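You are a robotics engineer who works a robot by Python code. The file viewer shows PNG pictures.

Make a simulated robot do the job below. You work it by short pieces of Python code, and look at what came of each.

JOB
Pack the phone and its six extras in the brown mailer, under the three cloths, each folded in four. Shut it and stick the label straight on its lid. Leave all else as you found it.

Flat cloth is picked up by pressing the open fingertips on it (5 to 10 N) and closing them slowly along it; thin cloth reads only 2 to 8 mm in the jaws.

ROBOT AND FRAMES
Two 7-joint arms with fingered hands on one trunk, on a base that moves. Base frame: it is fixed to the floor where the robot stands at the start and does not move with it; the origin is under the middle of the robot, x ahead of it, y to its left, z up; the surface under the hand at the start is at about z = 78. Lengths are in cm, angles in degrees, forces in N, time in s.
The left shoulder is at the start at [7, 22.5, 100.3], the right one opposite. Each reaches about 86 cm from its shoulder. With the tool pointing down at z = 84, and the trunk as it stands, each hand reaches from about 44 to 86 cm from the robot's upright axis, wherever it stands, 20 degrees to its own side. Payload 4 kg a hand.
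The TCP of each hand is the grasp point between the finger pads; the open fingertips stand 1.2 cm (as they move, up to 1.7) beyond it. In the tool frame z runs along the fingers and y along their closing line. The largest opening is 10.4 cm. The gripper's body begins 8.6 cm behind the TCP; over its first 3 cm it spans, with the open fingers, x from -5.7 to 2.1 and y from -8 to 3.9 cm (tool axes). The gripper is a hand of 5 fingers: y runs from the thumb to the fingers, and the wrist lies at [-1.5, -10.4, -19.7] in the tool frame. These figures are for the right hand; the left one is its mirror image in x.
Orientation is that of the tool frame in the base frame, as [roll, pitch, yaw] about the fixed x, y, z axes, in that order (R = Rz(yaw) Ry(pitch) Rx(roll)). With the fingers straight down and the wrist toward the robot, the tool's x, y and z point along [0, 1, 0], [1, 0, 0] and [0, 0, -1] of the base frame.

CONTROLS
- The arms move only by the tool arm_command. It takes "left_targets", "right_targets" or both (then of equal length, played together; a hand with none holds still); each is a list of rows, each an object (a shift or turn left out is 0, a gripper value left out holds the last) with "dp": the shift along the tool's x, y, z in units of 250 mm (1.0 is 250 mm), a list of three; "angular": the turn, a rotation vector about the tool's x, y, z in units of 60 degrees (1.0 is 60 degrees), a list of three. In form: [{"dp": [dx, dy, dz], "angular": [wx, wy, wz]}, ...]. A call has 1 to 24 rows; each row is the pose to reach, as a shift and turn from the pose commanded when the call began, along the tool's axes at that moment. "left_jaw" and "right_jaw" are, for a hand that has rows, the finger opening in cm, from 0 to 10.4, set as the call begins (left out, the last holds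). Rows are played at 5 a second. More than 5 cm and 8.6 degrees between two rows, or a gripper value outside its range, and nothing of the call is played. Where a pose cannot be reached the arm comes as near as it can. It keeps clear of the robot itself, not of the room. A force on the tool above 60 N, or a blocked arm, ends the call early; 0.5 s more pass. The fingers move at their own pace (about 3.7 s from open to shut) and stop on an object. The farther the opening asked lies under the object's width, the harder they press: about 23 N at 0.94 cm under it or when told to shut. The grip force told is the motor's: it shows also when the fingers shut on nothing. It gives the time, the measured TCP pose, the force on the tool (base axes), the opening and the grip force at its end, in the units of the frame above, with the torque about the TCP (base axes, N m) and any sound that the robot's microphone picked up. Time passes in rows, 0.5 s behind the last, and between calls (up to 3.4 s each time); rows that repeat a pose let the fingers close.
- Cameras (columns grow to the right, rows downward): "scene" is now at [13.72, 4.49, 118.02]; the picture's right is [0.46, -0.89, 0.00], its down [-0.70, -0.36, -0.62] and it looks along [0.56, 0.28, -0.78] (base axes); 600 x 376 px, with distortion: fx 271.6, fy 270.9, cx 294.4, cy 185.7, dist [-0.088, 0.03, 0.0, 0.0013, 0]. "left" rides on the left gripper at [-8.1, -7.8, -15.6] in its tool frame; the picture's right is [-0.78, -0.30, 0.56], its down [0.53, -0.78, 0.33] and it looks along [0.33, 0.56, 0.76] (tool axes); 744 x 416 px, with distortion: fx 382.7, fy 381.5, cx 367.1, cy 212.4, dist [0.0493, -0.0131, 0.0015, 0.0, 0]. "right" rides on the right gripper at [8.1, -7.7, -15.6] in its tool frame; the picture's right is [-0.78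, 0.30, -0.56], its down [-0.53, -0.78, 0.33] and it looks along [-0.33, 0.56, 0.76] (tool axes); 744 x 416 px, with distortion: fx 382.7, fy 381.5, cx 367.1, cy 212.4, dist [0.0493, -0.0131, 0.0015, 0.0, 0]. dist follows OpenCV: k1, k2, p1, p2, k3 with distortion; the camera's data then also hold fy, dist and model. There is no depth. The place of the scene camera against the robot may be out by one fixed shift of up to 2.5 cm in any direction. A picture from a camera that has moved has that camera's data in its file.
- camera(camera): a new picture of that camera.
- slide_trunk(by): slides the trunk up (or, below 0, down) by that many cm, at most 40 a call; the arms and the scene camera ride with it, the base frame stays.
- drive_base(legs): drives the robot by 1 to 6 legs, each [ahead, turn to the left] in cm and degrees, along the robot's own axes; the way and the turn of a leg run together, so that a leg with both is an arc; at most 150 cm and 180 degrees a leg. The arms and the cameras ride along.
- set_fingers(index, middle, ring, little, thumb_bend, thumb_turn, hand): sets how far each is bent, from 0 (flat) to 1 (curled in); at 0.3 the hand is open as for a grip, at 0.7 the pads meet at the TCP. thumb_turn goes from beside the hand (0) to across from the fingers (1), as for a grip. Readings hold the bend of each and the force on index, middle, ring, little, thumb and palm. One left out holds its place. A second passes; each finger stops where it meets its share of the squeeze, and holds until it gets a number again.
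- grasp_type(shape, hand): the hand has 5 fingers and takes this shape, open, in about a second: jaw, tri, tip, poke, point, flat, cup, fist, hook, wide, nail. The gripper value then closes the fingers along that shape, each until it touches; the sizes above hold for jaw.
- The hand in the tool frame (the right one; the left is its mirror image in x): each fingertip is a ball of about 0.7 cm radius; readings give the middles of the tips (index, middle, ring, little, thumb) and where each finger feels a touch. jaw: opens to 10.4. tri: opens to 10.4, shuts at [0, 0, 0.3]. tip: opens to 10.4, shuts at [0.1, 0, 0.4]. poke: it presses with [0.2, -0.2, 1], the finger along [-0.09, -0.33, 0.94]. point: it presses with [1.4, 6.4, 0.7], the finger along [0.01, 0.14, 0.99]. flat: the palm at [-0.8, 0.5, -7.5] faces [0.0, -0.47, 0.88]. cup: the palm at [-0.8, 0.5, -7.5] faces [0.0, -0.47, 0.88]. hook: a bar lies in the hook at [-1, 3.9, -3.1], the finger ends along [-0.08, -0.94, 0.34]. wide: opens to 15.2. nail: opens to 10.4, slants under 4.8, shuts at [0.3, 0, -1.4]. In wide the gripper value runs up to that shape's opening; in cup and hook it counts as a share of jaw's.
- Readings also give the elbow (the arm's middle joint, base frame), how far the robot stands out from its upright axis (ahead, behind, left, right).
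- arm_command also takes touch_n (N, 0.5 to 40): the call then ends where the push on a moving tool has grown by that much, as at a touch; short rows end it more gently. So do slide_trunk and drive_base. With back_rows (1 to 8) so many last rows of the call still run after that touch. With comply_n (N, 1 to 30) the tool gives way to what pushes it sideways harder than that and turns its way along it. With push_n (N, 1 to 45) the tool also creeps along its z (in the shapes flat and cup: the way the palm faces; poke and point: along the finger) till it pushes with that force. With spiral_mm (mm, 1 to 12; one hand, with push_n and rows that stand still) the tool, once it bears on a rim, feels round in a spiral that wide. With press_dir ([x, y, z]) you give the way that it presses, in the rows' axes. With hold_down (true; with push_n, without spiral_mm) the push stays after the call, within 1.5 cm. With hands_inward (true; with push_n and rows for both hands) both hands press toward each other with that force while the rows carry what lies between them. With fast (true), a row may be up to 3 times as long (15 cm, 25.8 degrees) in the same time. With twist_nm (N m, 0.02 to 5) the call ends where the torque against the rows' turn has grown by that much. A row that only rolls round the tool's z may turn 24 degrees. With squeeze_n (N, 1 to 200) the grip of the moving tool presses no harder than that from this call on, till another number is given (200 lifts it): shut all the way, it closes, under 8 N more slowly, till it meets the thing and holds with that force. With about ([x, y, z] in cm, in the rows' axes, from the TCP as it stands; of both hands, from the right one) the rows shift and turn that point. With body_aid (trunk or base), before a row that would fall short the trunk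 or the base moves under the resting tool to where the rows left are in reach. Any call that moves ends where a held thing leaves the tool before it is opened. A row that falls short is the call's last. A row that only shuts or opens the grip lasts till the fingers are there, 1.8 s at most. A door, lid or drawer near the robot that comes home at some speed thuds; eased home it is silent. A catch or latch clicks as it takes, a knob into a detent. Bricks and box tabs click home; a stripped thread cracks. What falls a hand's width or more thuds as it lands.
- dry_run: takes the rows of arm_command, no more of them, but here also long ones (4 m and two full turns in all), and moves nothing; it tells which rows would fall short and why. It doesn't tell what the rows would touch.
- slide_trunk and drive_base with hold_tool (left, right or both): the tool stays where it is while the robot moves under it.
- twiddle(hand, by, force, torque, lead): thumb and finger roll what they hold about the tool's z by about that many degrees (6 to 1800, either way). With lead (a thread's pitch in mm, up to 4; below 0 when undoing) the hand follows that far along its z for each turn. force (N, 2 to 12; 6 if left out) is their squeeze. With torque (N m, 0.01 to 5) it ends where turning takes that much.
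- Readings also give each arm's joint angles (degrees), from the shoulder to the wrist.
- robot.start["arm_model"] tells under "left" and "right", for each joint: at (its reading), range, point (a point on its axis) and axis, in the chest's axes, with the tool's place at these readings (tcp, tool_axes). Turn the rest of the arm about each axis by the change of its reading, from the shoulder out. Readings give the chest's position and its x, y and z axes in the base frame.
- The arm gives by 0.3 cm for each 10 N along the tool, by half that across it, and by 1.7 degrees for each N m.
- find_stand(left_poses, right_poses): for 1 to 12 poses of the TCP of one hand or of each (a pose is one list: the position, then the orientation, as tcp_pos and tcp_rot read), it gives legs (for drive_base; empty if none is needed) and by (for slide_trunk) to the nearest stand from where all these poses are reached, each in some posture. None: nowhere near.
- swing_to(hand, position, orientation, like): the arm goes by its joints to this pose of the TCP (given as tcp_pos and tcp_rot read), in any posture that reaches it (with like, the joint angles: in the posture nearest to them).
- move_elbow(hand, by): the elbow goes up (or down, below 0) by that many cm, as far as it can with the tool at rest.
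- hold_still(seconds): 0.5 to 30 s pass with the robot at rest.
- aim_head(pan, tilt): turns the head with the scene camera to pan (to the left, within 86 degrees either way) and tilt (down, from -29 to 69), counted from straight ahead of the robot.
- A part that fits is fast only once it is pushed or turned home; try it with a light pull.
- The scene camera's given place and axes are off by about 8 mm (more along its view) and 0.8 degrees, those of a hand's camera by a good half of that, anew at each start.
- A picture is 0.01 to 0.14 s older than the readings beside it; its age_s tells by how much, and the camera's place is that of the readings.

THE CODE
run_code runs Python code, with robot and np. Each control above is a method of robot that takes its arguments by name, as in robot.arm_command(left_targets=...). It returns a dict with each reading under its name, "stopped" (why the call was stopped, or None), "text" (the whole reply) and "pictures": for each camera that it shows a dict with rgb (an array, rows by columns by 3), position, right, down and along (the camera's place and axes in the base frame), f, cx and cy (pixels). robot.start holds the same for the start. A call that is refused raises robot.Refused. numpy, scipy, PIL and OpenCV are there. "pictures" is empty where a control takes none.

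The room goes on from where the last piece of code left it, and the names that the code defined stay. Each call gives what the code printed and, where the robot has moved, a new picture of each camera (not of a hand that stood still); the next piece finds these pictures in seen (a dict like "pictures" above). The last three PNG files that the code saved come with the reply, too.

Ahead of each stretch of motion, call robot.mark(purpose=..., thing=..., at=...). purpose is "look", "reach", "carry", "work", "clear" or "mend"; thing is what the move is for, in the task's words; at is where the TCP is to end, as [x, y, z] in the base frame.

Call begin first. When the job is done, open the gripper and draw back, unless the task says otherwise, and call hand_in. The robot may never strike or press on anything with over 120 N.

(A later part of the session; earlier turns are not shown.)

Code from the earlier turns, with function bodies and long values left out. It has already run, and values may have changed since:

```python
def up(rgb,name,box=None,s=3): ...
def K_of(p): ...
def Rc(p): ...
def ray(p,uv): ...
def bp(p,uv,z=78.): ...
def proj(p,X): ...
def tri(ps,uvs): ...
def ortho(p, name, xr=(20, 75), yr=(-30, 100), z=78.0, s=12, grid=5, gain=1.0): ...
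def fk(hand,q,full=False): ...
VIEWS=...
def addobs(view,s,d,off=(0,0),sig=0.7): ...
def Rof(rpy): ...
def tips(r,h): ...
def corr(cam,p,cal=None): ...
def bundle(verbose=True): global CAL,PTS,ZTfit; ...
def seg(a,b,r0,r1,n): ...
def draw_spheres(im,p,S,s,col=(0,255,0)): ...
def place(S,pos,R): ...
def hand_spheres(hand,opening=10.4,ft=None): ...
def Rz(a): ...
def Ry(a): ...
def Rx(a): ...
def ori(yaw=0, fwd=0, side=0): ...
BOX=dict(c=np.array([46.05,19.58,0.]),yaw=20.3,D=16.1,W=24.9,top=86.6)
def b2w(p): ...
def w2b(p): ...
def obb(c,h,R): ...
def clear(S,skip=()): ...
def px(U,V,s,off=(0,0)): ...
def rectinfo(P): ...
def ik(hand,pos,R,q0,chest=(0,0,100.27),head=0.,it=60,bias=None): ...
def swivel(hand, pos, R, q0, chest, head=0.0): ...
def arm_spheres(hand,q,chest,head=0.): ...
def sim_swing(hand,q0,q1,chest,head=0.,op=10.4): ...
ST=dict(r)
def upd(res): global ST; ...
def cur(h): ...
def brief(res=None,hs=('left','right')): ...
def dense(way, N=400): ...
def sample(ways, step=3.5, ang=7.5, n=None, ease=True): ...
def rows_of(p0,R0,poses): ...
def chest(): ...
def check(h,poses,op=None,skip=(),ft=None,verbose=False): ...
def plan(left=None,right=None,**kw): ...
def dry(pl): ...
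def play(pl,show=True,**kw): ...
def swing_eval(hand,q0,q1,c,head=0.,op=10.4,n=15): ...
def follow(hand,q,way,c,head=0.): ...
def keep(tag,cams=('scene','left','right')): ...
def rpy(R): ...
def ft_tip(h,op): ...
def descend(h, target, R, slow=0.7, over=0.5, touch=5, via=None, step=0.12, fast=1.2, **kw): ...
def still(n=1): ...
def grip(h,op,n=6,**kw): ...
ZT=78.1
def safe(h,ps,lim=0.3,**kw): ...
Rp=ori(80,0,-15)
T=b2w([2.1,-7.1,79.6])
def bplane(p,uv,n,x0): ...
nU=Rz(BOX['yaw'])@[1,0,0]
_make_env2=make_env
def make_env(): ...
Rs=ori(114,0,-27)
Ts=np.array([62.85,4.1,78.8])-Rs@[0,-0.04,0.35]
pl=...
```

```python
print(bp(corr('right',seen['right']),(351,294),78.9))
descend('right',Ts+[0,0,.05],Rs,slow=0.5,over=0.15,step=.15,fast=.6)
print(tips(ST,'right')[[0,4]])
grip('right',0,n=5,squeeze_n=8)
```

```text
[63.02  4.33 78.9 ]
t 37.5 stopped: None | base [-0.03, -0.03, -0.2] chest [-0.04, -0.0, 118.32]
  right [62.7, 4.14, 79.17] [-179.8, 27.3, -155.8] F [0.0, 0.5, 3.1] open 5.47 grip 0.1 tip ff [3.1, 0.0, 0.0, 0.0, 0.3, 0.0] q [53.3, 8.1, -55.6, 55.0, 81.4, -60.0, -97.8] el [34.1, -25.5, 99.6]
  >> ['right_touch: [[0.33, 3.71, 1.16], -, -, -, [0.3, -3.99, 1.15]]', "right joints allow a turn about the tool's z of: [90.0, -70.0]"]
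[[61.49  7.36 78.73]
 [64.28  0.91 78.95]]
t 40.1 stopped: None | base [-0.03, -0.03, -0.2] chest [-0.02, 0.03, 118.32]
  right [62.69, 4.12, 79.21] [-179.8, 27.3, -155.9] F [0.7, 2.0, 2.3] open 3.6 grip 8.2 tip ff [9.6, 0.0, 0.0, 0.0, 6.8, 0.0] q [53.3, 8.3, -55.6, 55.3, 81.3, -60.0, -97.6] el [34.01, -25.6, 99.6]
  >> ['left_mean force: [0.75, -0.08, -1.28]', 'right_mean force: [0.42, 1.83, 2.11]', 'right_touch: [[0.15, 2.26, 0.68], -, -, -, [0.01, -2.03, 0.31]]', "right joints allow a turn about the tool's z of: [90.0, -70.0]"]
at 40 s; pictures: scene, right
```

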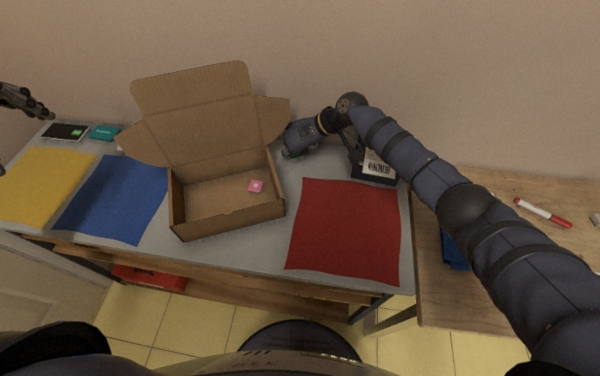

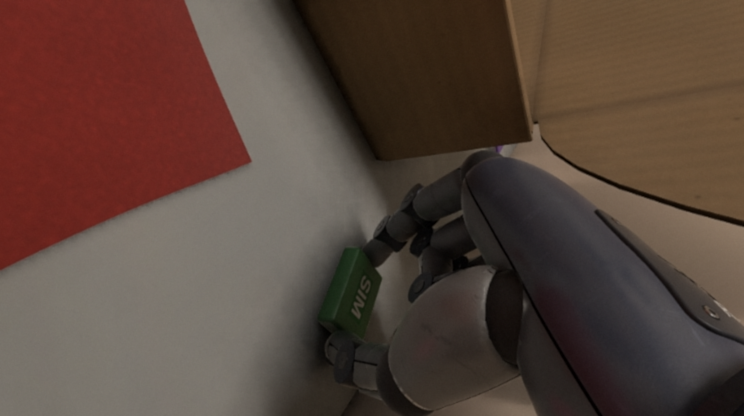

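```python
for yawb in (90,75,60):
  for s in (-12,-18):
    print(yawb,s,[((u,v),clear(place(hand_spheres('right',ft=ft_tip('right',5.2)),b2w([u,v,79.7]),ori(20+yawb,0,s)))[:2]) for u,v in ((-2,-6.6),(-2,-7),(-2.5,-7))])
Rp=ori(92,0,-15);T=b2w([-2.2,-7,79.75])
robot.mark(purpose="carry",thing="SIM extra",at=T.tolist())
p0,R0=cur('right')
pl=plan(right=[(p0+[-.3,-.5,1],R0),(p0+[-2.3,-3,1.7],R0),([56.5,-2.3,85],ori(107,0,-25)),([50,3,90.5],ori(97,0,-19)),(b2w([-1.9,-7.2,88.8]),Rp),(T+[0,0,1.0],Rp)],step=3)
pl['right']+=[(T+[0,0,z],Rp) for z in (.4,.1,0)]
safe('right',pl['right'],ft=ft_tip('right',3.7),lim=0.2);dry(pl);play(pl)
```

```text
90 -12 [((-2, -6.6), (0.3, 'sideR')), ((-2, -7), (-0.1, 'sideR')), ((-2.5, -7), (-0.1, 'sideR'))]
90 -18 [((-2, -6.6), (0.3, 'sideR')), ((-2, -7), (-0.1, 'sideR')), ((-2.5, -7), (-0.1, 'sideR'))]
75 -12 [((-2, -6.6), (0.76, 'sideR')), ((-2, -7), (0.36, 'sideR')), ((-2.5, -7), (0.36, 'sideR'))]
75 -18 [((-2, -6.6), (0.75, 'front')), ((-2, -7), (0.47, 'sideR')), ((-2.5, -7), (0.26, 'front'))]
60 -12 [((-2, -6.6), (1.16, 'front')), ((-2, -7), (0.94, 'sideR')), ((-2.5, -7), (0.68, 'front'))]
60 -18 [((-2, -6.6), (0.46, 'front')), ((-2, -7), (0.46, 'front')), ((-2.5, -7), (-0.03, 'front'))]
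right 18 rows; hand (0.32, 'wingR4', 15, 0) arm (2.95, 'wall', 12, 0) ikerr 0.01 q [ 44.  10. -68.  91.  48. -61. -30.] elbow [ 30. -26.  95.]
dry: every row is in reach
right fingertips at the last pose, as now bent (base frame): [[46.5, 14.8, 79.3], [45.9, 12.0, 85.5], [47.2, 11.7, 86.6], [48.3, 11.7, 87.3], [46.6, 9.7, 79.3]]
t 44.0 stopped: None | base [-0.03, -0.03, -0.2] chest [0.0, 0.03, 118.3]
  right [46.44, 12.29, 79.66] [-179.8, 14.9, -177.8] F [0.1, 0.9, 0.4] open 3.6 grip 3.8 tip ff [3.6, 0.0, 0.0, 0.1, 3.0, 0.1] q [44.4, 9.9, -67.9, 91.4, 48.3, -60.4, -29.5] el [30.5, -26.4, 95.4]
  >> ['right_touch: [[-0.01, 1.83, 0.37], -, -, -, [-0.06, -2.11, 0.25]]', "right joints allow a turn about the tool's z of: [80.0, -100.0]"]
at 44 s; pictures: scene, right
```

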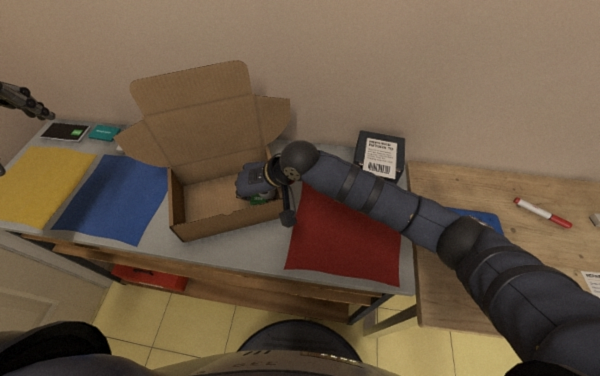

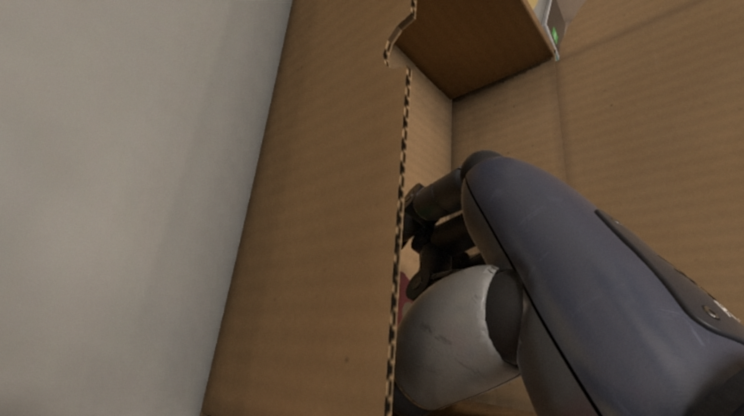

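```python
_make_env3=make_env
def make_env():
    E=_make_env3();Rt=Rz(-4.9)
    E['table']=obb(np.array([47.9,0,76.6])+Rt@[0,33.5,0],[19.2,57.5,1.5],Rt)
    return E
ENV=make_env()
_check0=check
def check(h,poses,op=None,skip=(),ft=None,verbose=False):
    op=ST[h+'_opening'] if op is None else op
    q=ST[h+'_joint angles'];c,hd=chest();worst=(1e9,);we=0;wa=(1e9,)
    for i,(p,R) in enumerate(poses):
        q,e,el=ik(h,p,R,q,c,hd);we=max(we,e)
        S=place(hand_spheres(h,op,ft),p,R)
        a=clear(S,tuple(skip)+('table',))+(i,);b=clear(np.r_[arm_spheres(h,q,c,hd),S[[0,1,2,3,56]]],skip)+(i,)
        worst=min(worst,a);wa=min(wa,b)
        if verbose: print(i,p,a,b,q.round(),e)
    print(h,len(poses),'rows; hand',worst,'arm',wa,'ikerr',we,'q',q.round(),'elbow',el.round())
    check.q=q
    return worst[0],wa[0],we
p=corr(*VIEWS['SL'])
print('table front',bp(corr(*VIEWS['S1']),[px(*a,3) for a in [(1243,884),(700,790),(10,680)]],ZT), 'right edge',bp(corr(*VIEWS['S1']),[px(*a,3) for a in [(1222,500)]],ZT))
for uv in [(347,350),(470,320),(452,270),(490,390)]:
    print(bplane(p,[px(*uv,3)],Rz(-4.9)@[0,1,0],[36.8,92.5-(5 if uv[0]<400 else 0),0]))
p=corr(*VIEWS['R1']);print('left wall',bp(p,[px(*a,2.4) for a in [(445,73),(300,20)]],ZT), bp(corr(*VIEWS['S1']),[px(*a,3) for a in [(150,358),(15,505)]],ZT))
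pl=plan(right=[(T+[-.1,0,3],Rp),(b2w([-2,-7,90]),Rp),([36,-10,105],ori(55,20,0))],left=[([36,12,107],ori(-55,20,0))])
Q={}
for h in pl: check(h,pl[h],ft=ft_tip(h,5) if h=='right' else None);Q[h]=check.q
def sweep(Q,legs,ops=None,z=None):
    x,y,hd=ST['robot x, y, heading'];z=z or ST['chest position'][2];out=[]
    for a,t in legs:
        w=(1e9,)
        for i in range(12):
            hd+=t/24;x+=a/12*np.cos(np.radians(hd));y+=a/12*np.sin(np.radians(hd));hd+=t/24
            for h,q in Q.items():
                P,Tt=fk(h,q);S=np.r_[place(hand_spheres(h,ST[h+'_opening']),Rz(hd)@P+[x,y,z],Rz(hd)@Tt),arm_spheres(h,q,[x,y,z],hd)]
                w=min(w,clear(S)+(h,i))
        print('leg',(a,t),'->',round(x,1),round(y,1),round(hd,1),w)
sweep(Q,[(0,87),(38,0),(0,-90)])
sweep(Q,[(0,-92),(-38,0),(0,89)])
sweep(Q,[(-16,-55),(-16,0),(0,105),(30,0),(0,-52)])
```

```text
table front [[ 26.08 -23.29  78.1 ]
 [ 30.27  15.71  78.1 ]
 [ 34.39  77.4   78.1 ]] right edge [ 60.18 -26.87  78.1 ]
[[ 16.12  89.27 102.98]]
[[ 27.49  93.3  102.4 ]]
[[ 27.08  93.33 107.24]]
[[27.6  93.29 95.2 ]]
left wall [[73.1  90.85 78.1 ]
 [59.58 90.38 78.1 ]] [[73.77 89.37 78.1 ]
 [52.5  90.56 78.1 ]]
left 14 rows; hand (5.7, 'lid', 47, 5) arm (18.09, 'lid', 16, 7) ikerr 6.03 q [ 34.  65. -18. 141.  80. -62.  16.] elbow [ 17.  52. 107.]
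right 14 rows; hand (0.61, 'sideR', 51, 0) arm (4.94, 'sideR', 16, 0) ikerr 5.96 q [ 29.  50. -16. 141.  70. -74.  16.] elbow [ 19. -47. 100.]
leg (0, 87) -> -0.0 -0.0 86.8 (1.88, 'lid', 67, 'right', 11)
leg (38, 0) -> 2.1 37.9 86.8 (-4.9, 'wingL1', 67, 'right', 5)
leg (0, -90) -> 2.1 37.9 -3.2 (-5.06, 'lid', 69, 'right', 3)
leg (0, -92) -> -0.0 -0.0 -92.2 (-1.62, 'lid', 67, 'left', 6)
leg (-38, 0) -> 1.4 37.9 -92.2 (-3.17, 'lid', 67, 'left', 11)
leg (0, 89) -> 1.4 37.9 -3.2 (-4.65, 'lid', 66, 'left', 1)
leg (-16, -55) -> -13.7 7.1 -55.2 (8.11, 'lid', 67, 'left', 9)
leg (-16, 0) -> -22.8 20.3 -55.2 (9.1, 'lid', 67, 'left', 0)
leg (0, 105) -> -22.8 20.3 49.8 (14.0, 'handle', 67, 'left', 4)
leg (30, 0) -> -3.4 43.2 49.8 (1.15, 'lid', 67, 'right', 11)
leg (0, -52) -> -3.4 43.2 -2.2 (-8.24, 'wallL', 67, 'left', 7)
at 44 s; pictures: none, as the robot has not moved
```

```python
_make_env4=make_env
def make_env():
    E=_make_env4();Rt=Rz(-4.9)
    E['wallL']=obb(np.array([52.5,90.6,100])+Rt@[0,10,0],[300,10,100],Rt)
    E['handle']=obb([21.5,90.5,101.5],[8,3.5,6.5],Rt)
    E['table']=obb(np.array([47.7,0,76.6])+Rt@[0,33.5,0],[19.4,57.5,1.5],Rt)
    return E
ENV=make_env()
c,hd=chest()
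for pos,yaw,fwd in (([40,15,104],-30,50),([38,12,108],-45,60),([40,14,100],-30,40),([36,10,106],-55,55),([42,18,108],-20,60)):
    pos=np.array(pos)
    pl=plan(right=[(T+[-.1,0,3],Rp),(b2w([-2,-7,90]),Rp),(pos*[1,-1,1],ori(-yaw,fwd,0))],left=[(pos,ori(yaw,fwd,0))])
    print(pos,yaw,fwd)
    for h in pl: check(h,pl[h],ft=ft_tip(h,5) if h=='right' else None)
    b=[0,10,-20,125,20,-20,0]
    for k in range(3): q,e,el=ik('left',pos,ori(yaw,fwd),b if k==0 else q,c,hd,bias=b)
    print('   low',q.round(),e,el.round())
    Q={'left':q,'right':q}
    sweep(Q,[(0,90),(38,0),(0,-93)])
```

```text
[ 40  15 104] -30 50
left 16 rows; hand (4.51, 'lid', 39, 6) arm (14.39, 'front', 12, 15) ikerr 13.9 q [-22.  18.  12. 141.  48. -47. -14.] elbow [-3. 33. 89.]
right 16 rows; hand (0.61, 'sideR', 51, 0) arm (4.96, 'sideR', 16, 0) ikerr 14.01 q [-28.  47.   7. 141.  21. -29.  25.] elbow [ -2. -47.  97.]
   low [-26.  34.   9. 141.  37. -35.   4.] 13.79 [-3. 41. 93.]
leg (0, 90) -> -0.0 -0.0 89.8 (2.64, 'sideL', 55, 'left', 0)
leg (38, 0) -> 0.1 38.0 89.8 (1.61, 'front', 67, 'right', 3)
leg (0, -93) -> 0.1 38.0 -3.2 (-2.24, 'handle', 47, 'left', 5)
[ 38  12 108] -45 60
left 16 rows; hand (5.39, 'lid', 39, 5) arm (15.17, 'front', 11, 15) ikerr 10.4 q [-15.  10.  17. 141.  76. -56. -34.] elbow [ 1. 29. 86.]
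right 16 rows; hand (0.61, 'sideR', 51, 0) arm (4.98, 'sideR', 16, 0) ikerr 10.45 q [-25.  52.   8. 141.  58. -13.  -4.] elbow [  0. -49.  99.]
   low [-28.  57.   8. 141.  44.  -8.  12.] 10.77 [  1.  50. 102.]
leg (0, 90) -> -0.0 -0.0 89.8 (6.07, 'wingR5', 67, 'right', 11)
leg (38, 0) -> 0.1 38.0 89.8 (-5.23, 'lid', 67, 'right', 9)
leg (0, -93) -> 0.1 38.0 -3.2 (-4.7, 'lid', 67, 'right', 0)
[ 40  14 100] -30 40
left 15 rows; hand (4.51, 'lid', 39, 6) arm (14.32, 'front', 12, 14) ikerr 12.76 q [-19.  26.   3. 141.  35. -52.  -0.] elbow [-1. 37. 90.]
right 15 rows; hand (0.61, 'sideR', 51, 0) arm (4.96, 'sideR', 16, 0) ikerr 12.37 q [-18.  53.  -5. 141.  16. -40.  33.] elbow [  2. -49.  98.]
   low [-20.  33.   2. 141.  32. -49.   6.] 11.95 [-0. 40. 91.]
leg (0, 90) -> -0.0 -0.0 89.8 (0.7, 'front', 55, 'left', 0)
leg (38, 0) -> 0.1 38.0 89.8 (0.07, 'front', 67, 'right', 3)
leg (0, -93) -> 0.1 38.0 -3.2 (-1.74, 'wingL2', 15, 'right', 7)
[ 36  10 106] -55 55
left 15 rows; hand (6.0, 'lid', 39, 4) arm (15.35, 'sideL', 11, 14) ikerr 8.23 q [-12.  12.  15. 141.  82. -63. -35.] elbow [ 2. 30. 87.]
right 15 rows; hand (0.61, 'sideR', 51, 0) arm (4.94, 'sideR', 16, 0) ikerr 8.12 q [-21.  63.   2. 141.  85. -10. -25.] elbow [  3. -52. 104.]
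   low [-23.  72.   1. 141.  41.  -1.  20.] 8.47 [  5.  54. 108.]
leg (0, 90) -> -0.0 -0.0 89.8 (2.93, 'lid', 67, 'right', 11)
leg (38, 0) -> 0.1 38.0 89.8 (-4.81, 'lid', 67, 'right', 5)
leg (0, -93) -> 0.1 38.0 -3.2 (-4.48, 'lid', 69, 'right', 1)
[ 42  18 108] -20 60
left 18 rows; hand (3.88, 'lid', 39, 8) arm (14.1, 'sideL', 12, 17) ikerr 16.07 q [-23.  13.  12. 141.  39. -38. -11.] elbow [-4. 31. 88.]
right 18 rows; hand (0.61, 'sideR', 51, 0) arm (4.97, 'sideR', 16, 0) ikerr 15.05 q [-27.  35.   9. 141.  12. -28.  26.] elbow [ -4. -42.  93.]
   low [-25.  24.  11. 141.  28. -32.   5.] 14.97 [-4. 36. 90.]
leg (0, 90) -> -0.0 -0.0 89.8 (2.82, 'lid', 47, 'right', 6)
leg (38, 0) -> 0.1 38.0 89.8 (-1.07, 'front', 67, 'right', 8)
leg (0, -93) -> 0.1 38.0 -3.2 (-4.01, 'handle', 39, 'left', 5)
at 44 s; pictures: none, as the robot has not moved
```

```python
pl=plan(right=[(T+[-.1,0,3],Rp),(b2w([-2,-7,89.5]),Rp),([46,-8,94],ori(55,10,-5)),([50,-27,95],ori(10,25,0))])
check('right',pl['right'],ft=ft_tip('right',5));qr=check.q
qL0=ST['left_joint angles']
for pos,yaw,fwd in (([47,22,96],-25,20),([44,20,95],-40,10),([43,22,94],-30,0)):
    b=[10,15,-15,125,30,-70,-10];q=b
    for k in range(3): q,e,el=ik('left',pos,ori(yaw,fwd),q,c,hd,bias=b)
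    print(pos,q.round(),e,el.round(),swing_eval('left',qL0,q,c))
    sweep({'left':q,'right':qr},[(-16,-88),(-18,0),(-16,86),(20,0)])
```

```text
right 17 rows; hand (0.61, 'sideR', 51, 0) arm (5.0, 'sideR', 16, 0) ikerr 0 q [  2.  58. -10. 133.  26. -54.  39.] elbow [  9. -50. 101.]
[47, 22, 96] [  5.  25.   7. 136.  42. -82.  -4.] 0.01 [12. 36. 89.] (np.float64(5.4), np.float64(0.4), -1.12, np.float64(83.7), np.float64(46.9))
leg (-16, -88) -> -10.4 10.1 -88.2 (0.49, 'lid', 47, 'left', 0)
leg (-18, 0) -> -11.0 28.1 -88.2 (5.79, 'table', 67, 'left', 0)
leg (-16, 86) -> -21.2 38.4 -2.2 (2.77, 'sideL', 67, 'left', 1)
leg (20, 0) -> -1.2 37.6 -2.2 (6.25, 'front', 55, 'right', 9)
[44, 20, 95] [ 11.  30.   2. 134.  54. -91.  -8.] 0.01 [14. 39. 91.] (np.float64(4.8), np.float64(0.0), -0.39, np.float64(85.8), np.float64(43.9))
leg (-16, -88) -> -10.4 10.1 -88.2 (2.56, 'front', 67, 'left', 5)
leg (-18, 0) -> -11.0 28.1 -88.2 (5.72, 'front', 67, 'left', 11)
leg (-16, 86) -> -21.2 38.4 -2.2 (0.9, 'sideL', 67, 'left', 1)
leg (20, 0) -> -1.2 37.6 -2.2 (6.25, 'front', 55, 'right', 9)
[43, 22, 94] [  14.   30.   -1.  134.   46. -103.    2.] 0.01 [16. 39. 91.] (np.float64(4.9), np.float64(0.0), -0.1, np.float64(86.0), np.float64(42.9))
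leg (-16, -88) -> -10.4 10.1 -88.2 (2.45, 'front', 67, 'left', 4)
leg (-18, 0) -> -11.0 28.1 -88.2 (6.76, 'front', 67, 'left', 11)
leg (-16, 86) -> -21.2 38.4 -2.2 (1.44, 'front', 67, 'left', 1)
leg (20, 0) -> -1.2 37.6 -2.2 (6.25, 'front', 55, 'right', 9)
at 44 s; pictures: none, as the robot has not moved
```

```python
robot.mark(purpose="clear",thing="SIM extra",at=[48,-14,96])
grip('right',5.1,n=2)
pl=plan(right=[(T+[-.1,0,3],Rp),(b2w([-2,-7,89.5]),Rp),([46,-1,95],ori(65,8,-8)),([48,-14,96],ori(35,15,0))],step=3.5)
safe('right',pl['right'],ft=ft_tip('right',5),lim=0.2);play(pl)
S3=robot.camera(camera='scene')['pictures']['scene'];up(S3['rgb'],'a.png',box=(120,120,330,270),s=6)
robot.mark(purpose="look",thing="floor on the way to the phone",at=[37.2,44.5,108.6])
upd(robot.aim_head(pan=86,tilt=50))
S4=robot.camera(camera='scene')['pictures']['scene'];up(S4['rgb'],'b.png',s=2)
ortho(corr('scene',S4),'c.png',xr=(-100,60),yr=(-30,110),z=0,s=6,grid=10,gain=1.3)
```

```text
t 45.7 stopped: None | base [-0.03, -0.03, -0.2] chest [0.01, 0.02, 118.3]
  right [46.48, 12.26, 79.63] [-179.8, 14.9, -177.8] F [0.6, 0.5, -0.1] open 5.04 grip 0.0 tip ff [0.0, 0.0, 0.1, 0.0, 0.0, 0.0] q [44.4, 9.9, -67.9, 91.3, 48.4, -60.3, -29.5] el [30.5, -26.4, 95.4]
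  >> ['left_mean force: [-0.17, -0.24, -0.11]', 'right_mean force: [0.43, 0.62, -0.07]', "right joints allow a turn about the tool's z of: [80.0, -100.0]"]
right 13 rows; hand (0.59, 'sideR', 51, 0) arm (4.96, 'sideR', 16, 0) ikerr 0.02 q [ 29.  47. -30. 131.  46. -68.  20.] elbow [ 19. -46.  99.]
t 48.7 stopped: None | base [-0.03, -0.03, -0.2] chest [0.01, -0.0, 118.3]
  right [47.88, -14.06, 95.91] [164.8, -0.4, 124.6] F [-0.5, 1.6, -0.2] open 5.04 grip 0.0 tip ff [0.0, 0.1, 0.0, 0.1, 0.0, 0.0] q [27.6, 47.8, -29.4, 131.7, 45.9, -68.0, 20.9] el [19.2, -46.3, 98.8]
  >> ["right joints allow a turn about the tool's z of: [60.0, -210.0]"]
at 51 s; pictures: scene, right, a.png, b.png, c.png
```

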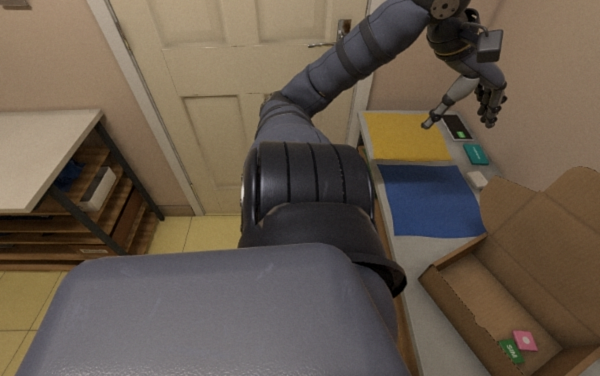

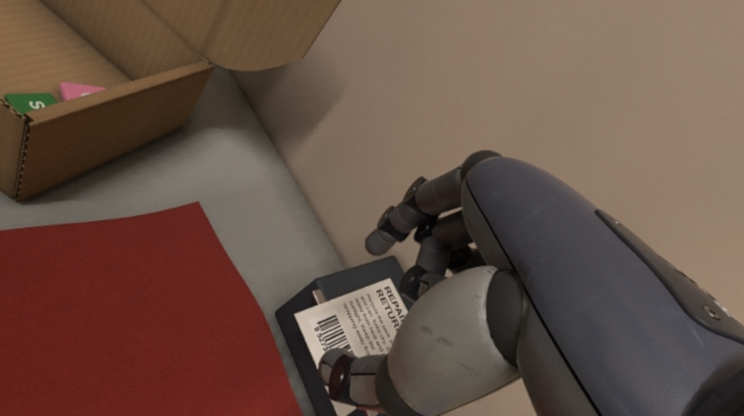

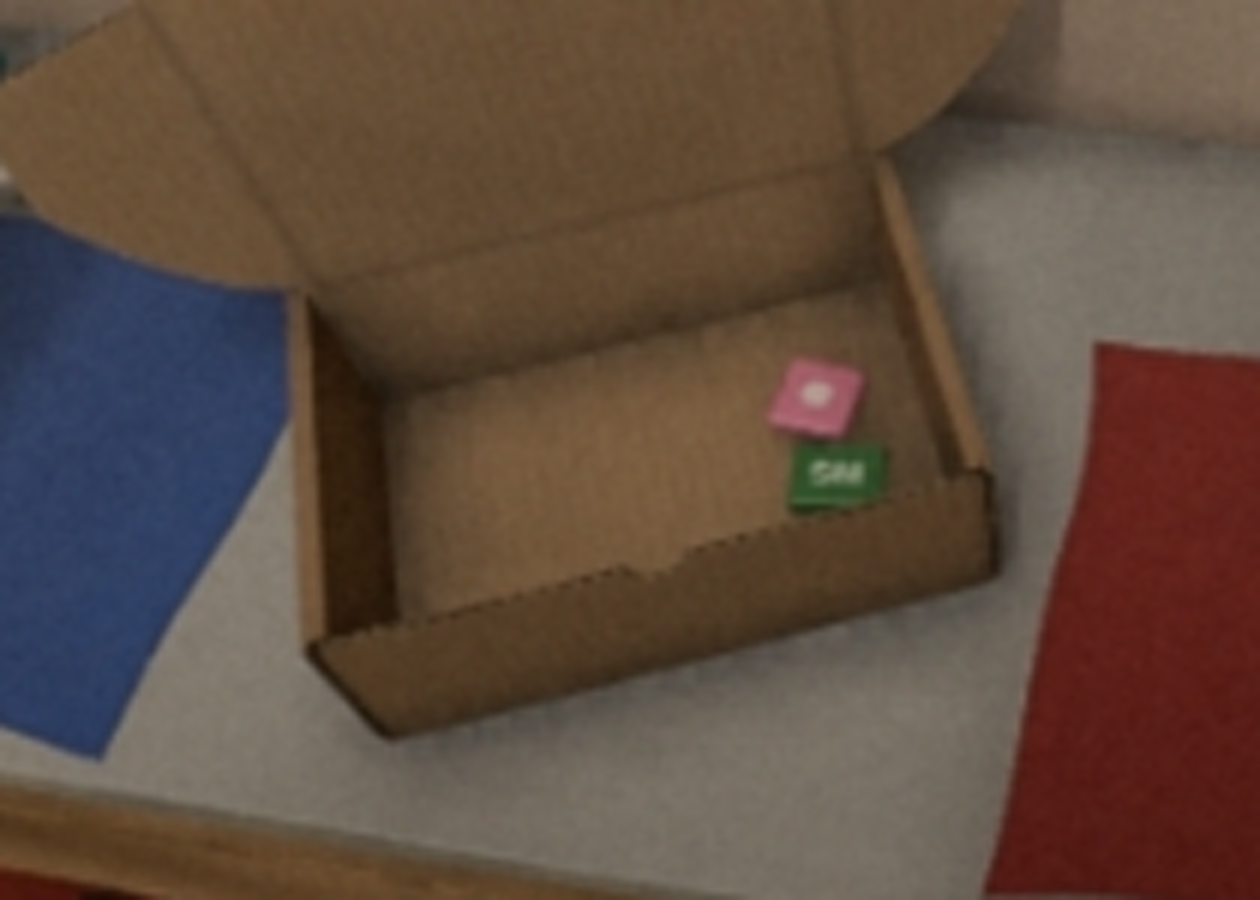

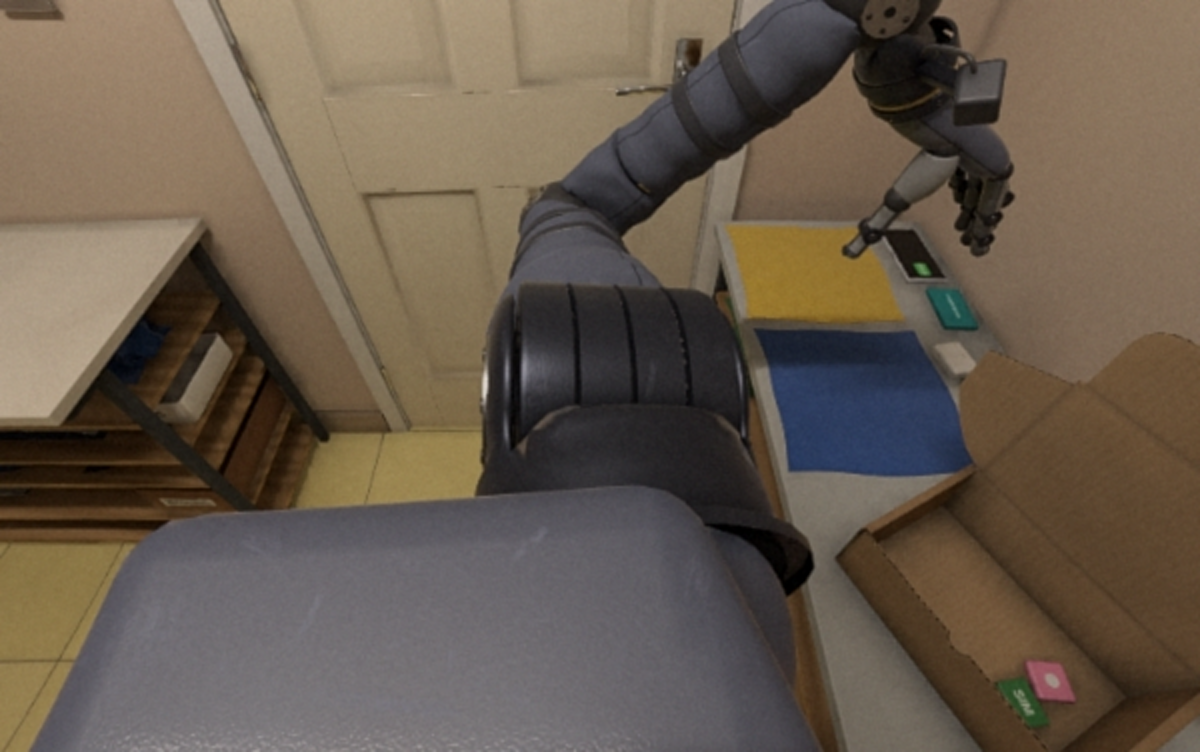

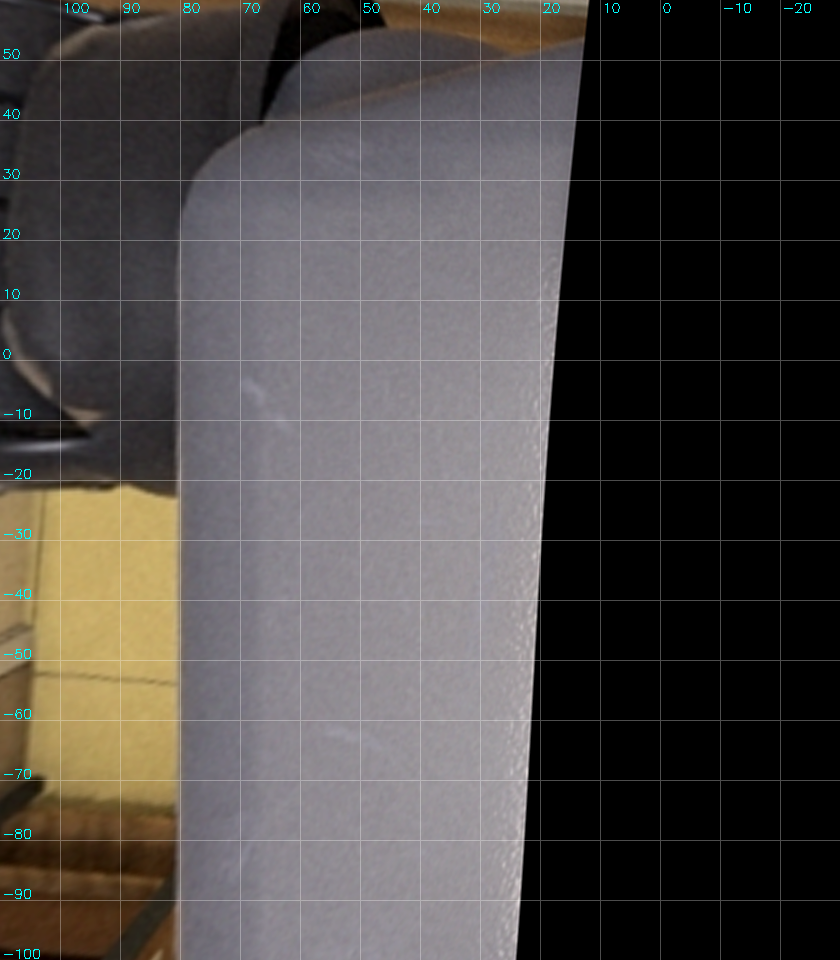

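```python
VIEWS['S4']=('scene',S4)
c,hd=chest();qr=ST['right_joint angles'];qL0=ST['left_joint angles']
pos,Rl=[39,29,98],ori(-40,22)
b=[10,15,-15,125,30,-70,-10];q=b
for k in range(3): q,e,el=ik('left',pos,Rl,q,c,hd,bias=b)
print(q.round(),e,el.round(),swing_eval('left',qL0,q,c));qLt=q
sweep({'left':q,'right':qr},[(-15,-60),(-27,0),(-15,58),(37,0)])
ortho(corr('scene',S4),'a.png',xr=(50,78),yr=(30,95),z=79,s=24,grid=2,gain=1.4)
ortho(corr(*VIEWS['L1']),'b.png',xr=(50,78),yr=(30,95),z=79,s=24,grid=2,gain=1.2)
ortho(corr(*VIEWS['R1']),'c.png',xr=(50,78),yr=(30,95),z=79,s=24,grid=2,gain=1.4)
```

```text
[ -5.  26.  36. 136.  77. -91. -26.] 0.01 [ 6. 38. 89.] (np.float64(2.6), np.float64(0.0), 3.12, np.float64(84.2), np.float64(38.9))
leg (-15, -60) -> -12.4 7.2 -60.2 (5.09, 'lid', 47, 'left', 0)
leg (-27, 0) -> -25.8 30.6 -60.2 (8.12, 'front', 67, 'left', 0)
leg (-15, 58) -> -38.1 38.1 -2.2 (13.79, 'wallL', 74, 'left', 11)
leg (37, 0) -> -1.2 36.6 -2.2 (2.77, 'lid', 35, 'right', 11)
at 51 s; pictures: a.png, b.png, c.png
```

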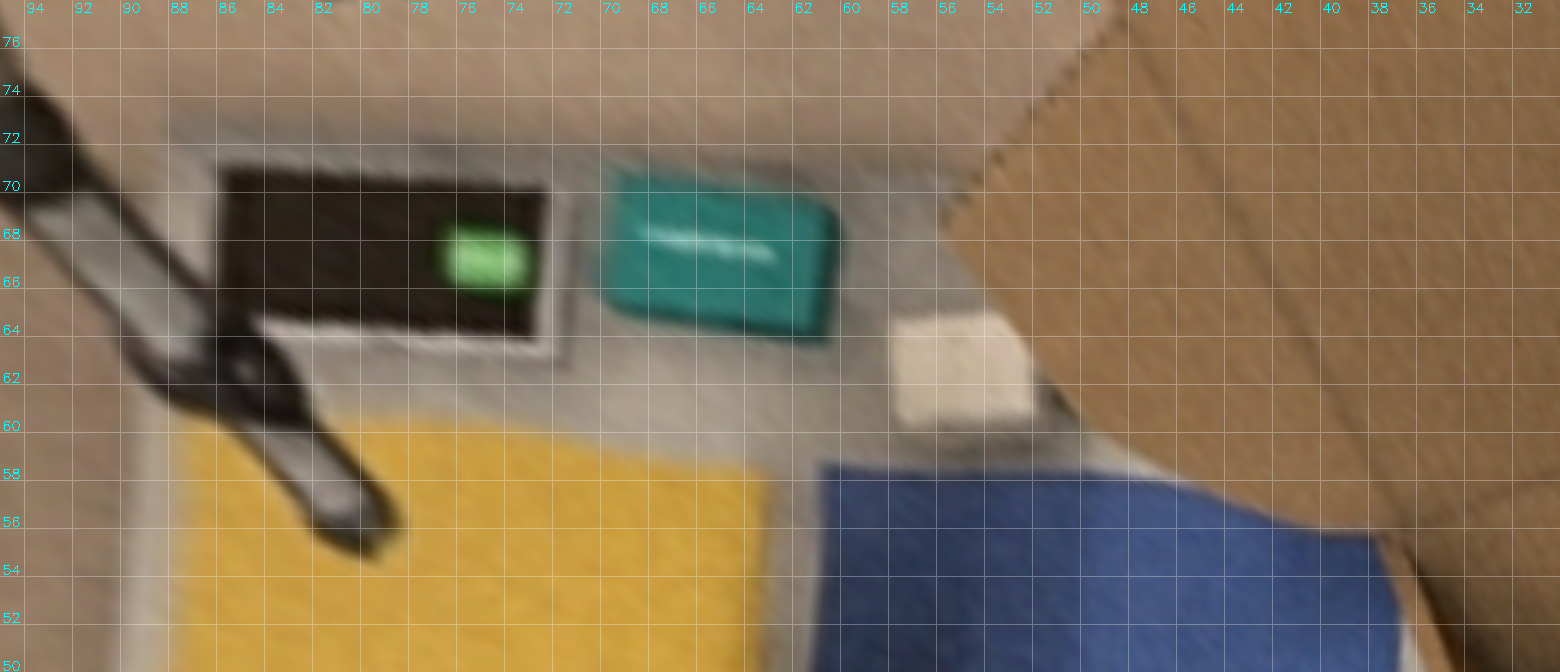

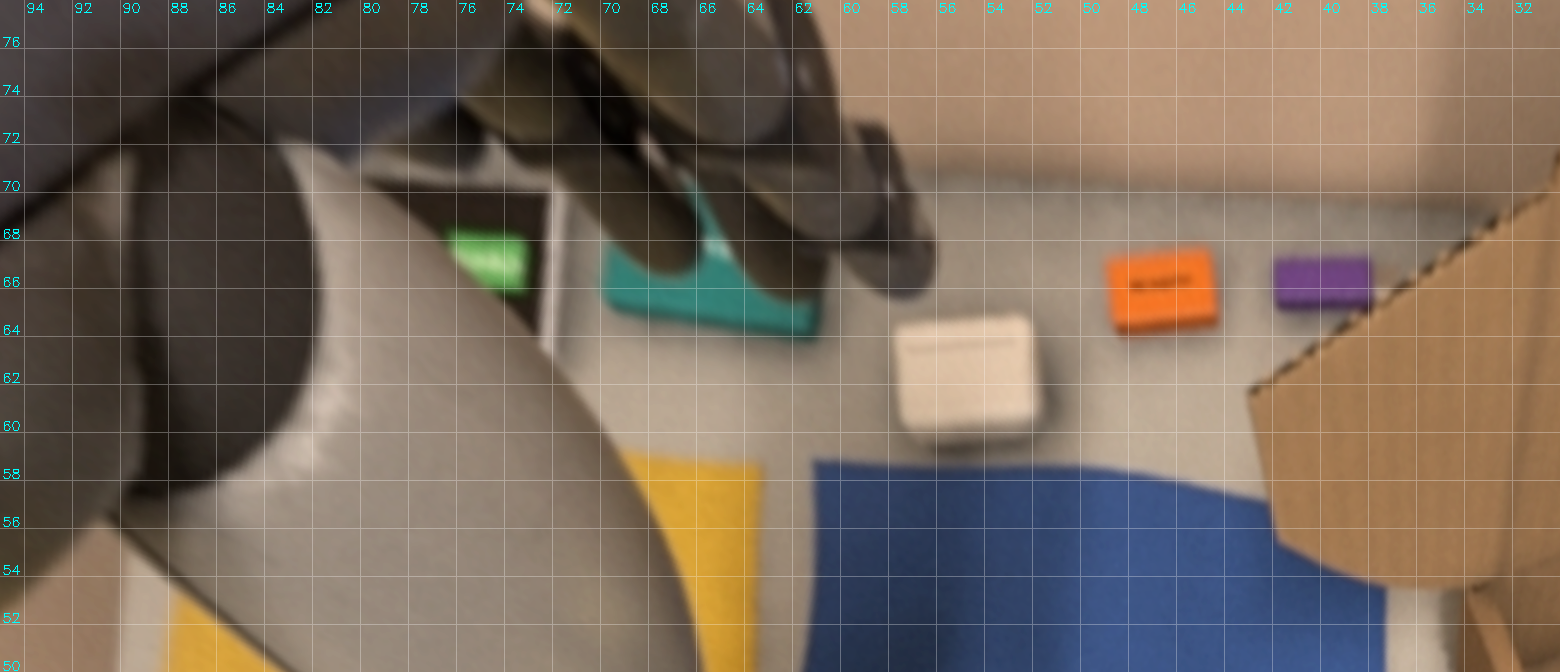

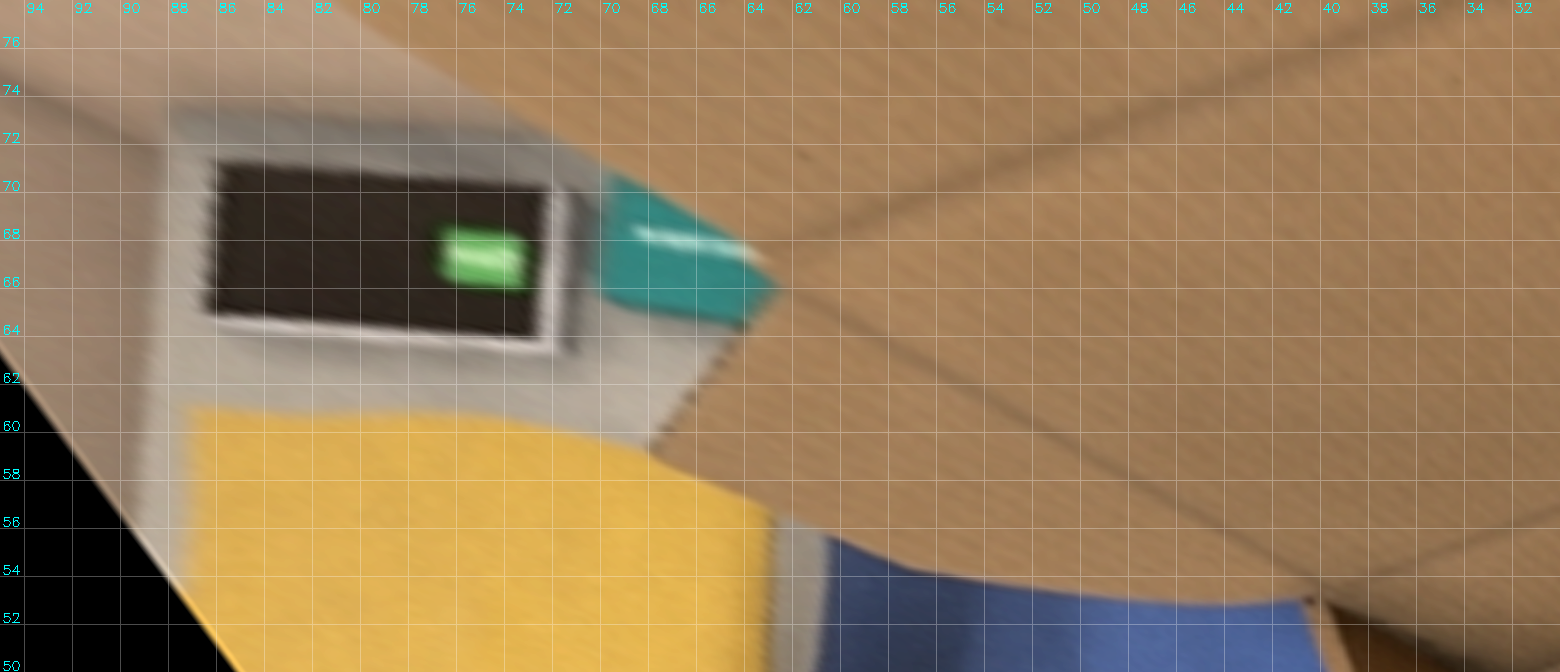

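```python
def chest():
    a=np.array(ST['chest axes'])[0];return ST['chest position'],float(np.degrees(np.arctan2(a[1],a[0])))
robot.mark(purpose="reach",thing="phone and the extras on the left",at=[38,66,98])
upd(robot.swing_to(hand='left',position=pos,orientation=rpy(Rl),like=qLt.tolist()));brief(hs=('left',))
upd(robot.aim_head(pan=14,tilt=50))
upd(robot.drive_base(legs=[[-15,-60],[-28,0],[-15,60]]));brief();print(chest())
```

```text
t 52.4 stopped: None | base [-0.03, -0.03, -0.2] chest [0.01, 0.01, 118.28]
  left [38.97, 28.99, 97.97] [158.0, 0.2, 50.1] F [0.2, 1.1, 0.3] open 10.37 grip 0.1 jaw ff [0.0, 0.1, 0.0, 0.1, 0.1, 0.0] q [-40.0, 60.6, 40.6, 135.7, 90.5, -46.9, -21.0] el [-1.5, 51.9, 105.8]
t 61.7 stopped: None | base [-38.84, 39.02, -0.3] chest [-38.61, 39.03, 118.27]
  left [0.42, 68.05, 97.96] [158.0, 0.1, 50.1] F [-0.8, 1.0, -0.6] open 10.37 grip 0.1 jaw ff [0.0, 0.0, 0.0, 0.0, 0.0, 0.1] q [-39.8, 60.6, 40.4, 135.7, 90.4, -46.9, -21.0] el [-40.2, 90.9, 105.7]
  right [9.28, 24.99, 95.86] [165.0, -0.3, 125.0] F [-0.6, 0.5, -0.5] open 5.04 grip 0.0 tip ff [0.0, 0.0, 0.0, 0.0, 0.0, 0.0] q [27.9, 47.8, -29.6, 131.5, 46.4, -68.0, 20.4] el [-19.4, -7.2, 98.9]
([-38.61, 39.03, 118.27], 0.017188733338262707)
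at 62 s; pictures: scene, right, left
```

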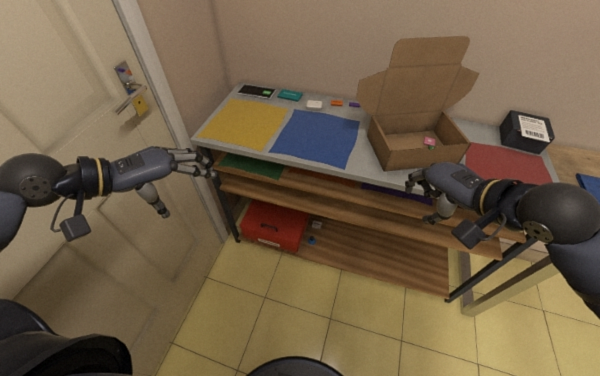

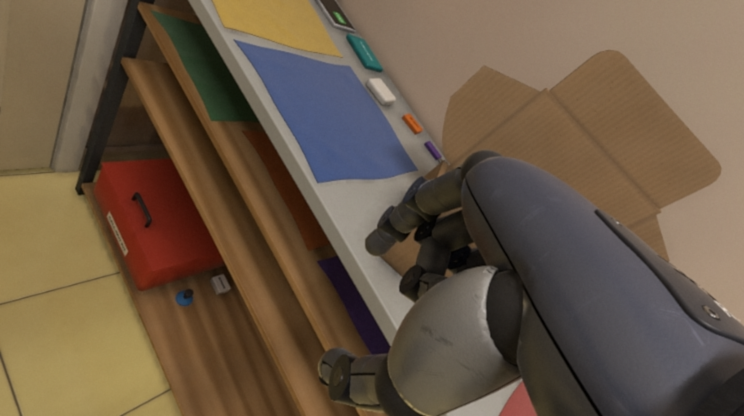

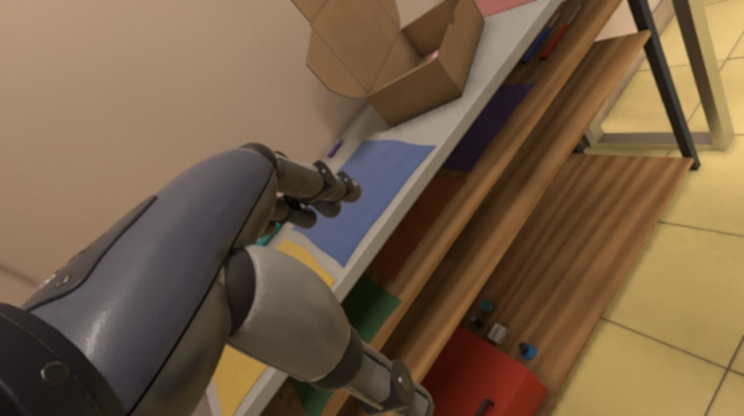

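```python
keep('5');ST5=dict(ST)
upd(robot.move_elbow(hand='left',by=-16));brief(hs=('left',))
sweep({'left':ST['left_joint angles'],'right':ST['right_joint angles']},[(36.5,0)])
up(VIEWS['S5'][1]['rgb'],'a.png',box=(60,0,570,260),s=3.5)
```

```text
t 63.3 stopped: None | base [-38.83, 39.02, -0.3] chest [-38.67, 39.08, 118.3]
  left [0.36, 68.11, 97.99] [157.9, 0.0, 50.0] F [-0.2, -1.7, 0.2] open 10.37 grip 0.0 jaw ff [0.0, 0.0, 0.0, 0.1, 0.0, 0.0] q [-5.0, 27.1, 35.8, 135.6, 77.3, -89.9, -26.1] el [-32.6, 77.6, 89.4]
leg (36.5, 0) -> -2.3 38.8 -0.3 (2.02, 'lid', 43, 'right', 11)
at 63 s; pictures: scene, a.png
```

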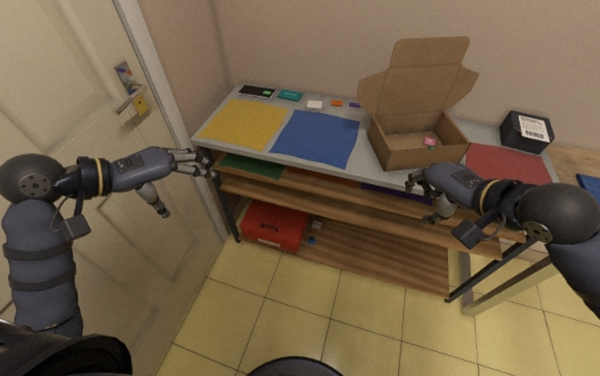

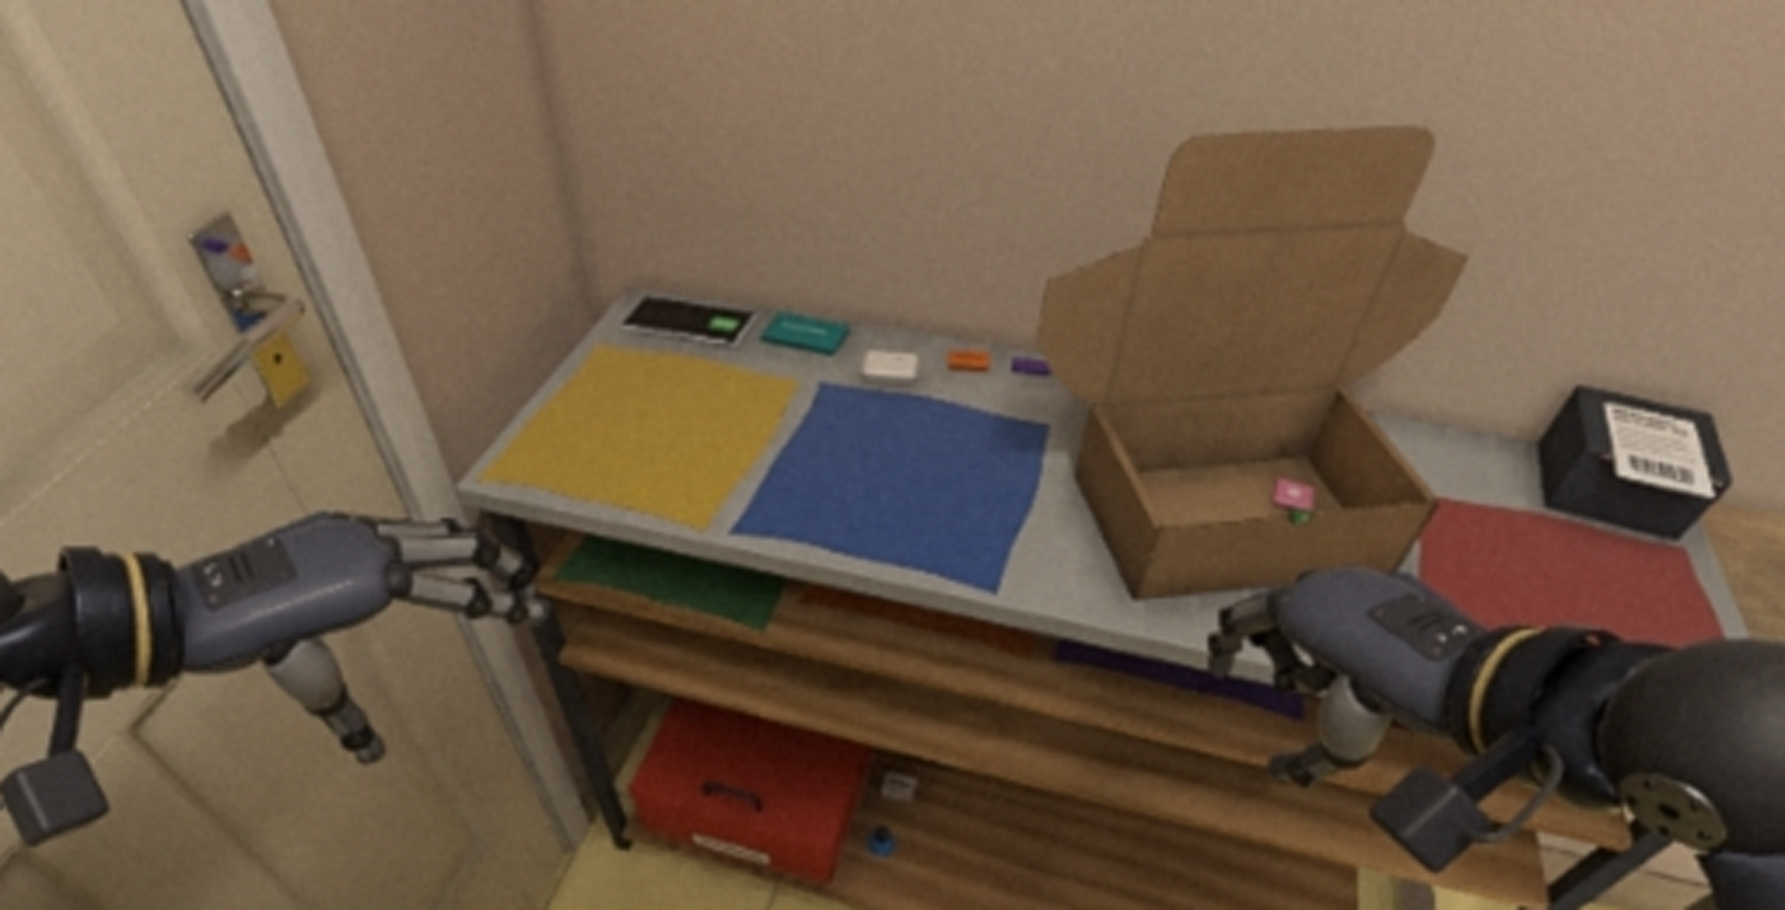

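```python
o=(60,0)
print('lever tip',tri([corr(*VIEWS['S5']),corr(*VIEWS['SL']),corr(*VIEWS['S4'])],[px(198,393,3.5,o),px(347,350,3),px(617,92,2)]))
print('plate top',tri([corr(*VIEWS['S5']),corr(*VIEWS['SL']),corr(*VIEWS['S4'])],[px(210,224,3.5,o),px(450,253,3),px(689,39,2)]))
for k,(U,V) in dict(bNR=(998,591),bNL=(731,532),bFR=(1049,424),bFL=(820,383),yNR=(706,528),yNL=(482,480)).items(): print(k,bp(corr(*VIEWS['S5']),px(U,V,3.5,o),78.2),PTS[k])
upd(robot.drive_base(legs=[[36.5,-3]]));brief();print(chest())
```

```text
lever tip (array([ 16.45,  94.69, 101.81]), [0.10029332232949802, 0.15003312641296723, 0.09368193432348154])
plate top (array([ 28.27,  99.26, 107.8 ]), [0.03020782630564814, 0.13869418146184054, 0.16101678354637658])
bNR [32.41 39.46 78.2 ] [32.27 39.48 78.21]
bNL [34.55 64.07 78.2 ] [34.52 63.88 78.25]
bFR [57.09 36.99 78.2 ] [56.82 36.96 78.26]
bFL [59.05 61.55 78.2 ] [59.25 61.44 78.25]
yNR [34.57 66.48 78.2 ] [34.56 66.42 78.26]
yNL [36.59 90.39 78.2 ] [36.95 90.72 78.26]
t 66.0 stopped: None | base [-2.69, 38.01, -2.6] chest [-2.24, 38.09, 118.29]
  left [38.18, 65.13, 97.95] [158.0, 0.0, 47.1] F [-0.5, -0.1, -0.2] open 10.37 grip 0.0 jaw ff [0.0, 0.1, 0.1, 0.1, 0.0, 0.0] q [-5.1, 27.2, 35.8, 135.6, 77.3, -89.8, -26.0] el [5.6, 76.4, 89.5]
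  right [44.86, 21.67, 95.83] [165.1, -0.3, 122.1] F [0.0, 0.2, -0.7] open 5.04 grip 0.1 tip ff [0.0, 0.0, 0.0, 0.0, 0.0, 0.1] q [27.9, 47.8, -29.6, 131.5, 46.4, -68.0, 20.4] el [14.6, -9.1, 98.9]
([-2.24, 38.09, 118.29], -2.860116359015333)
at 66 s; pictures: scene, right, left
```

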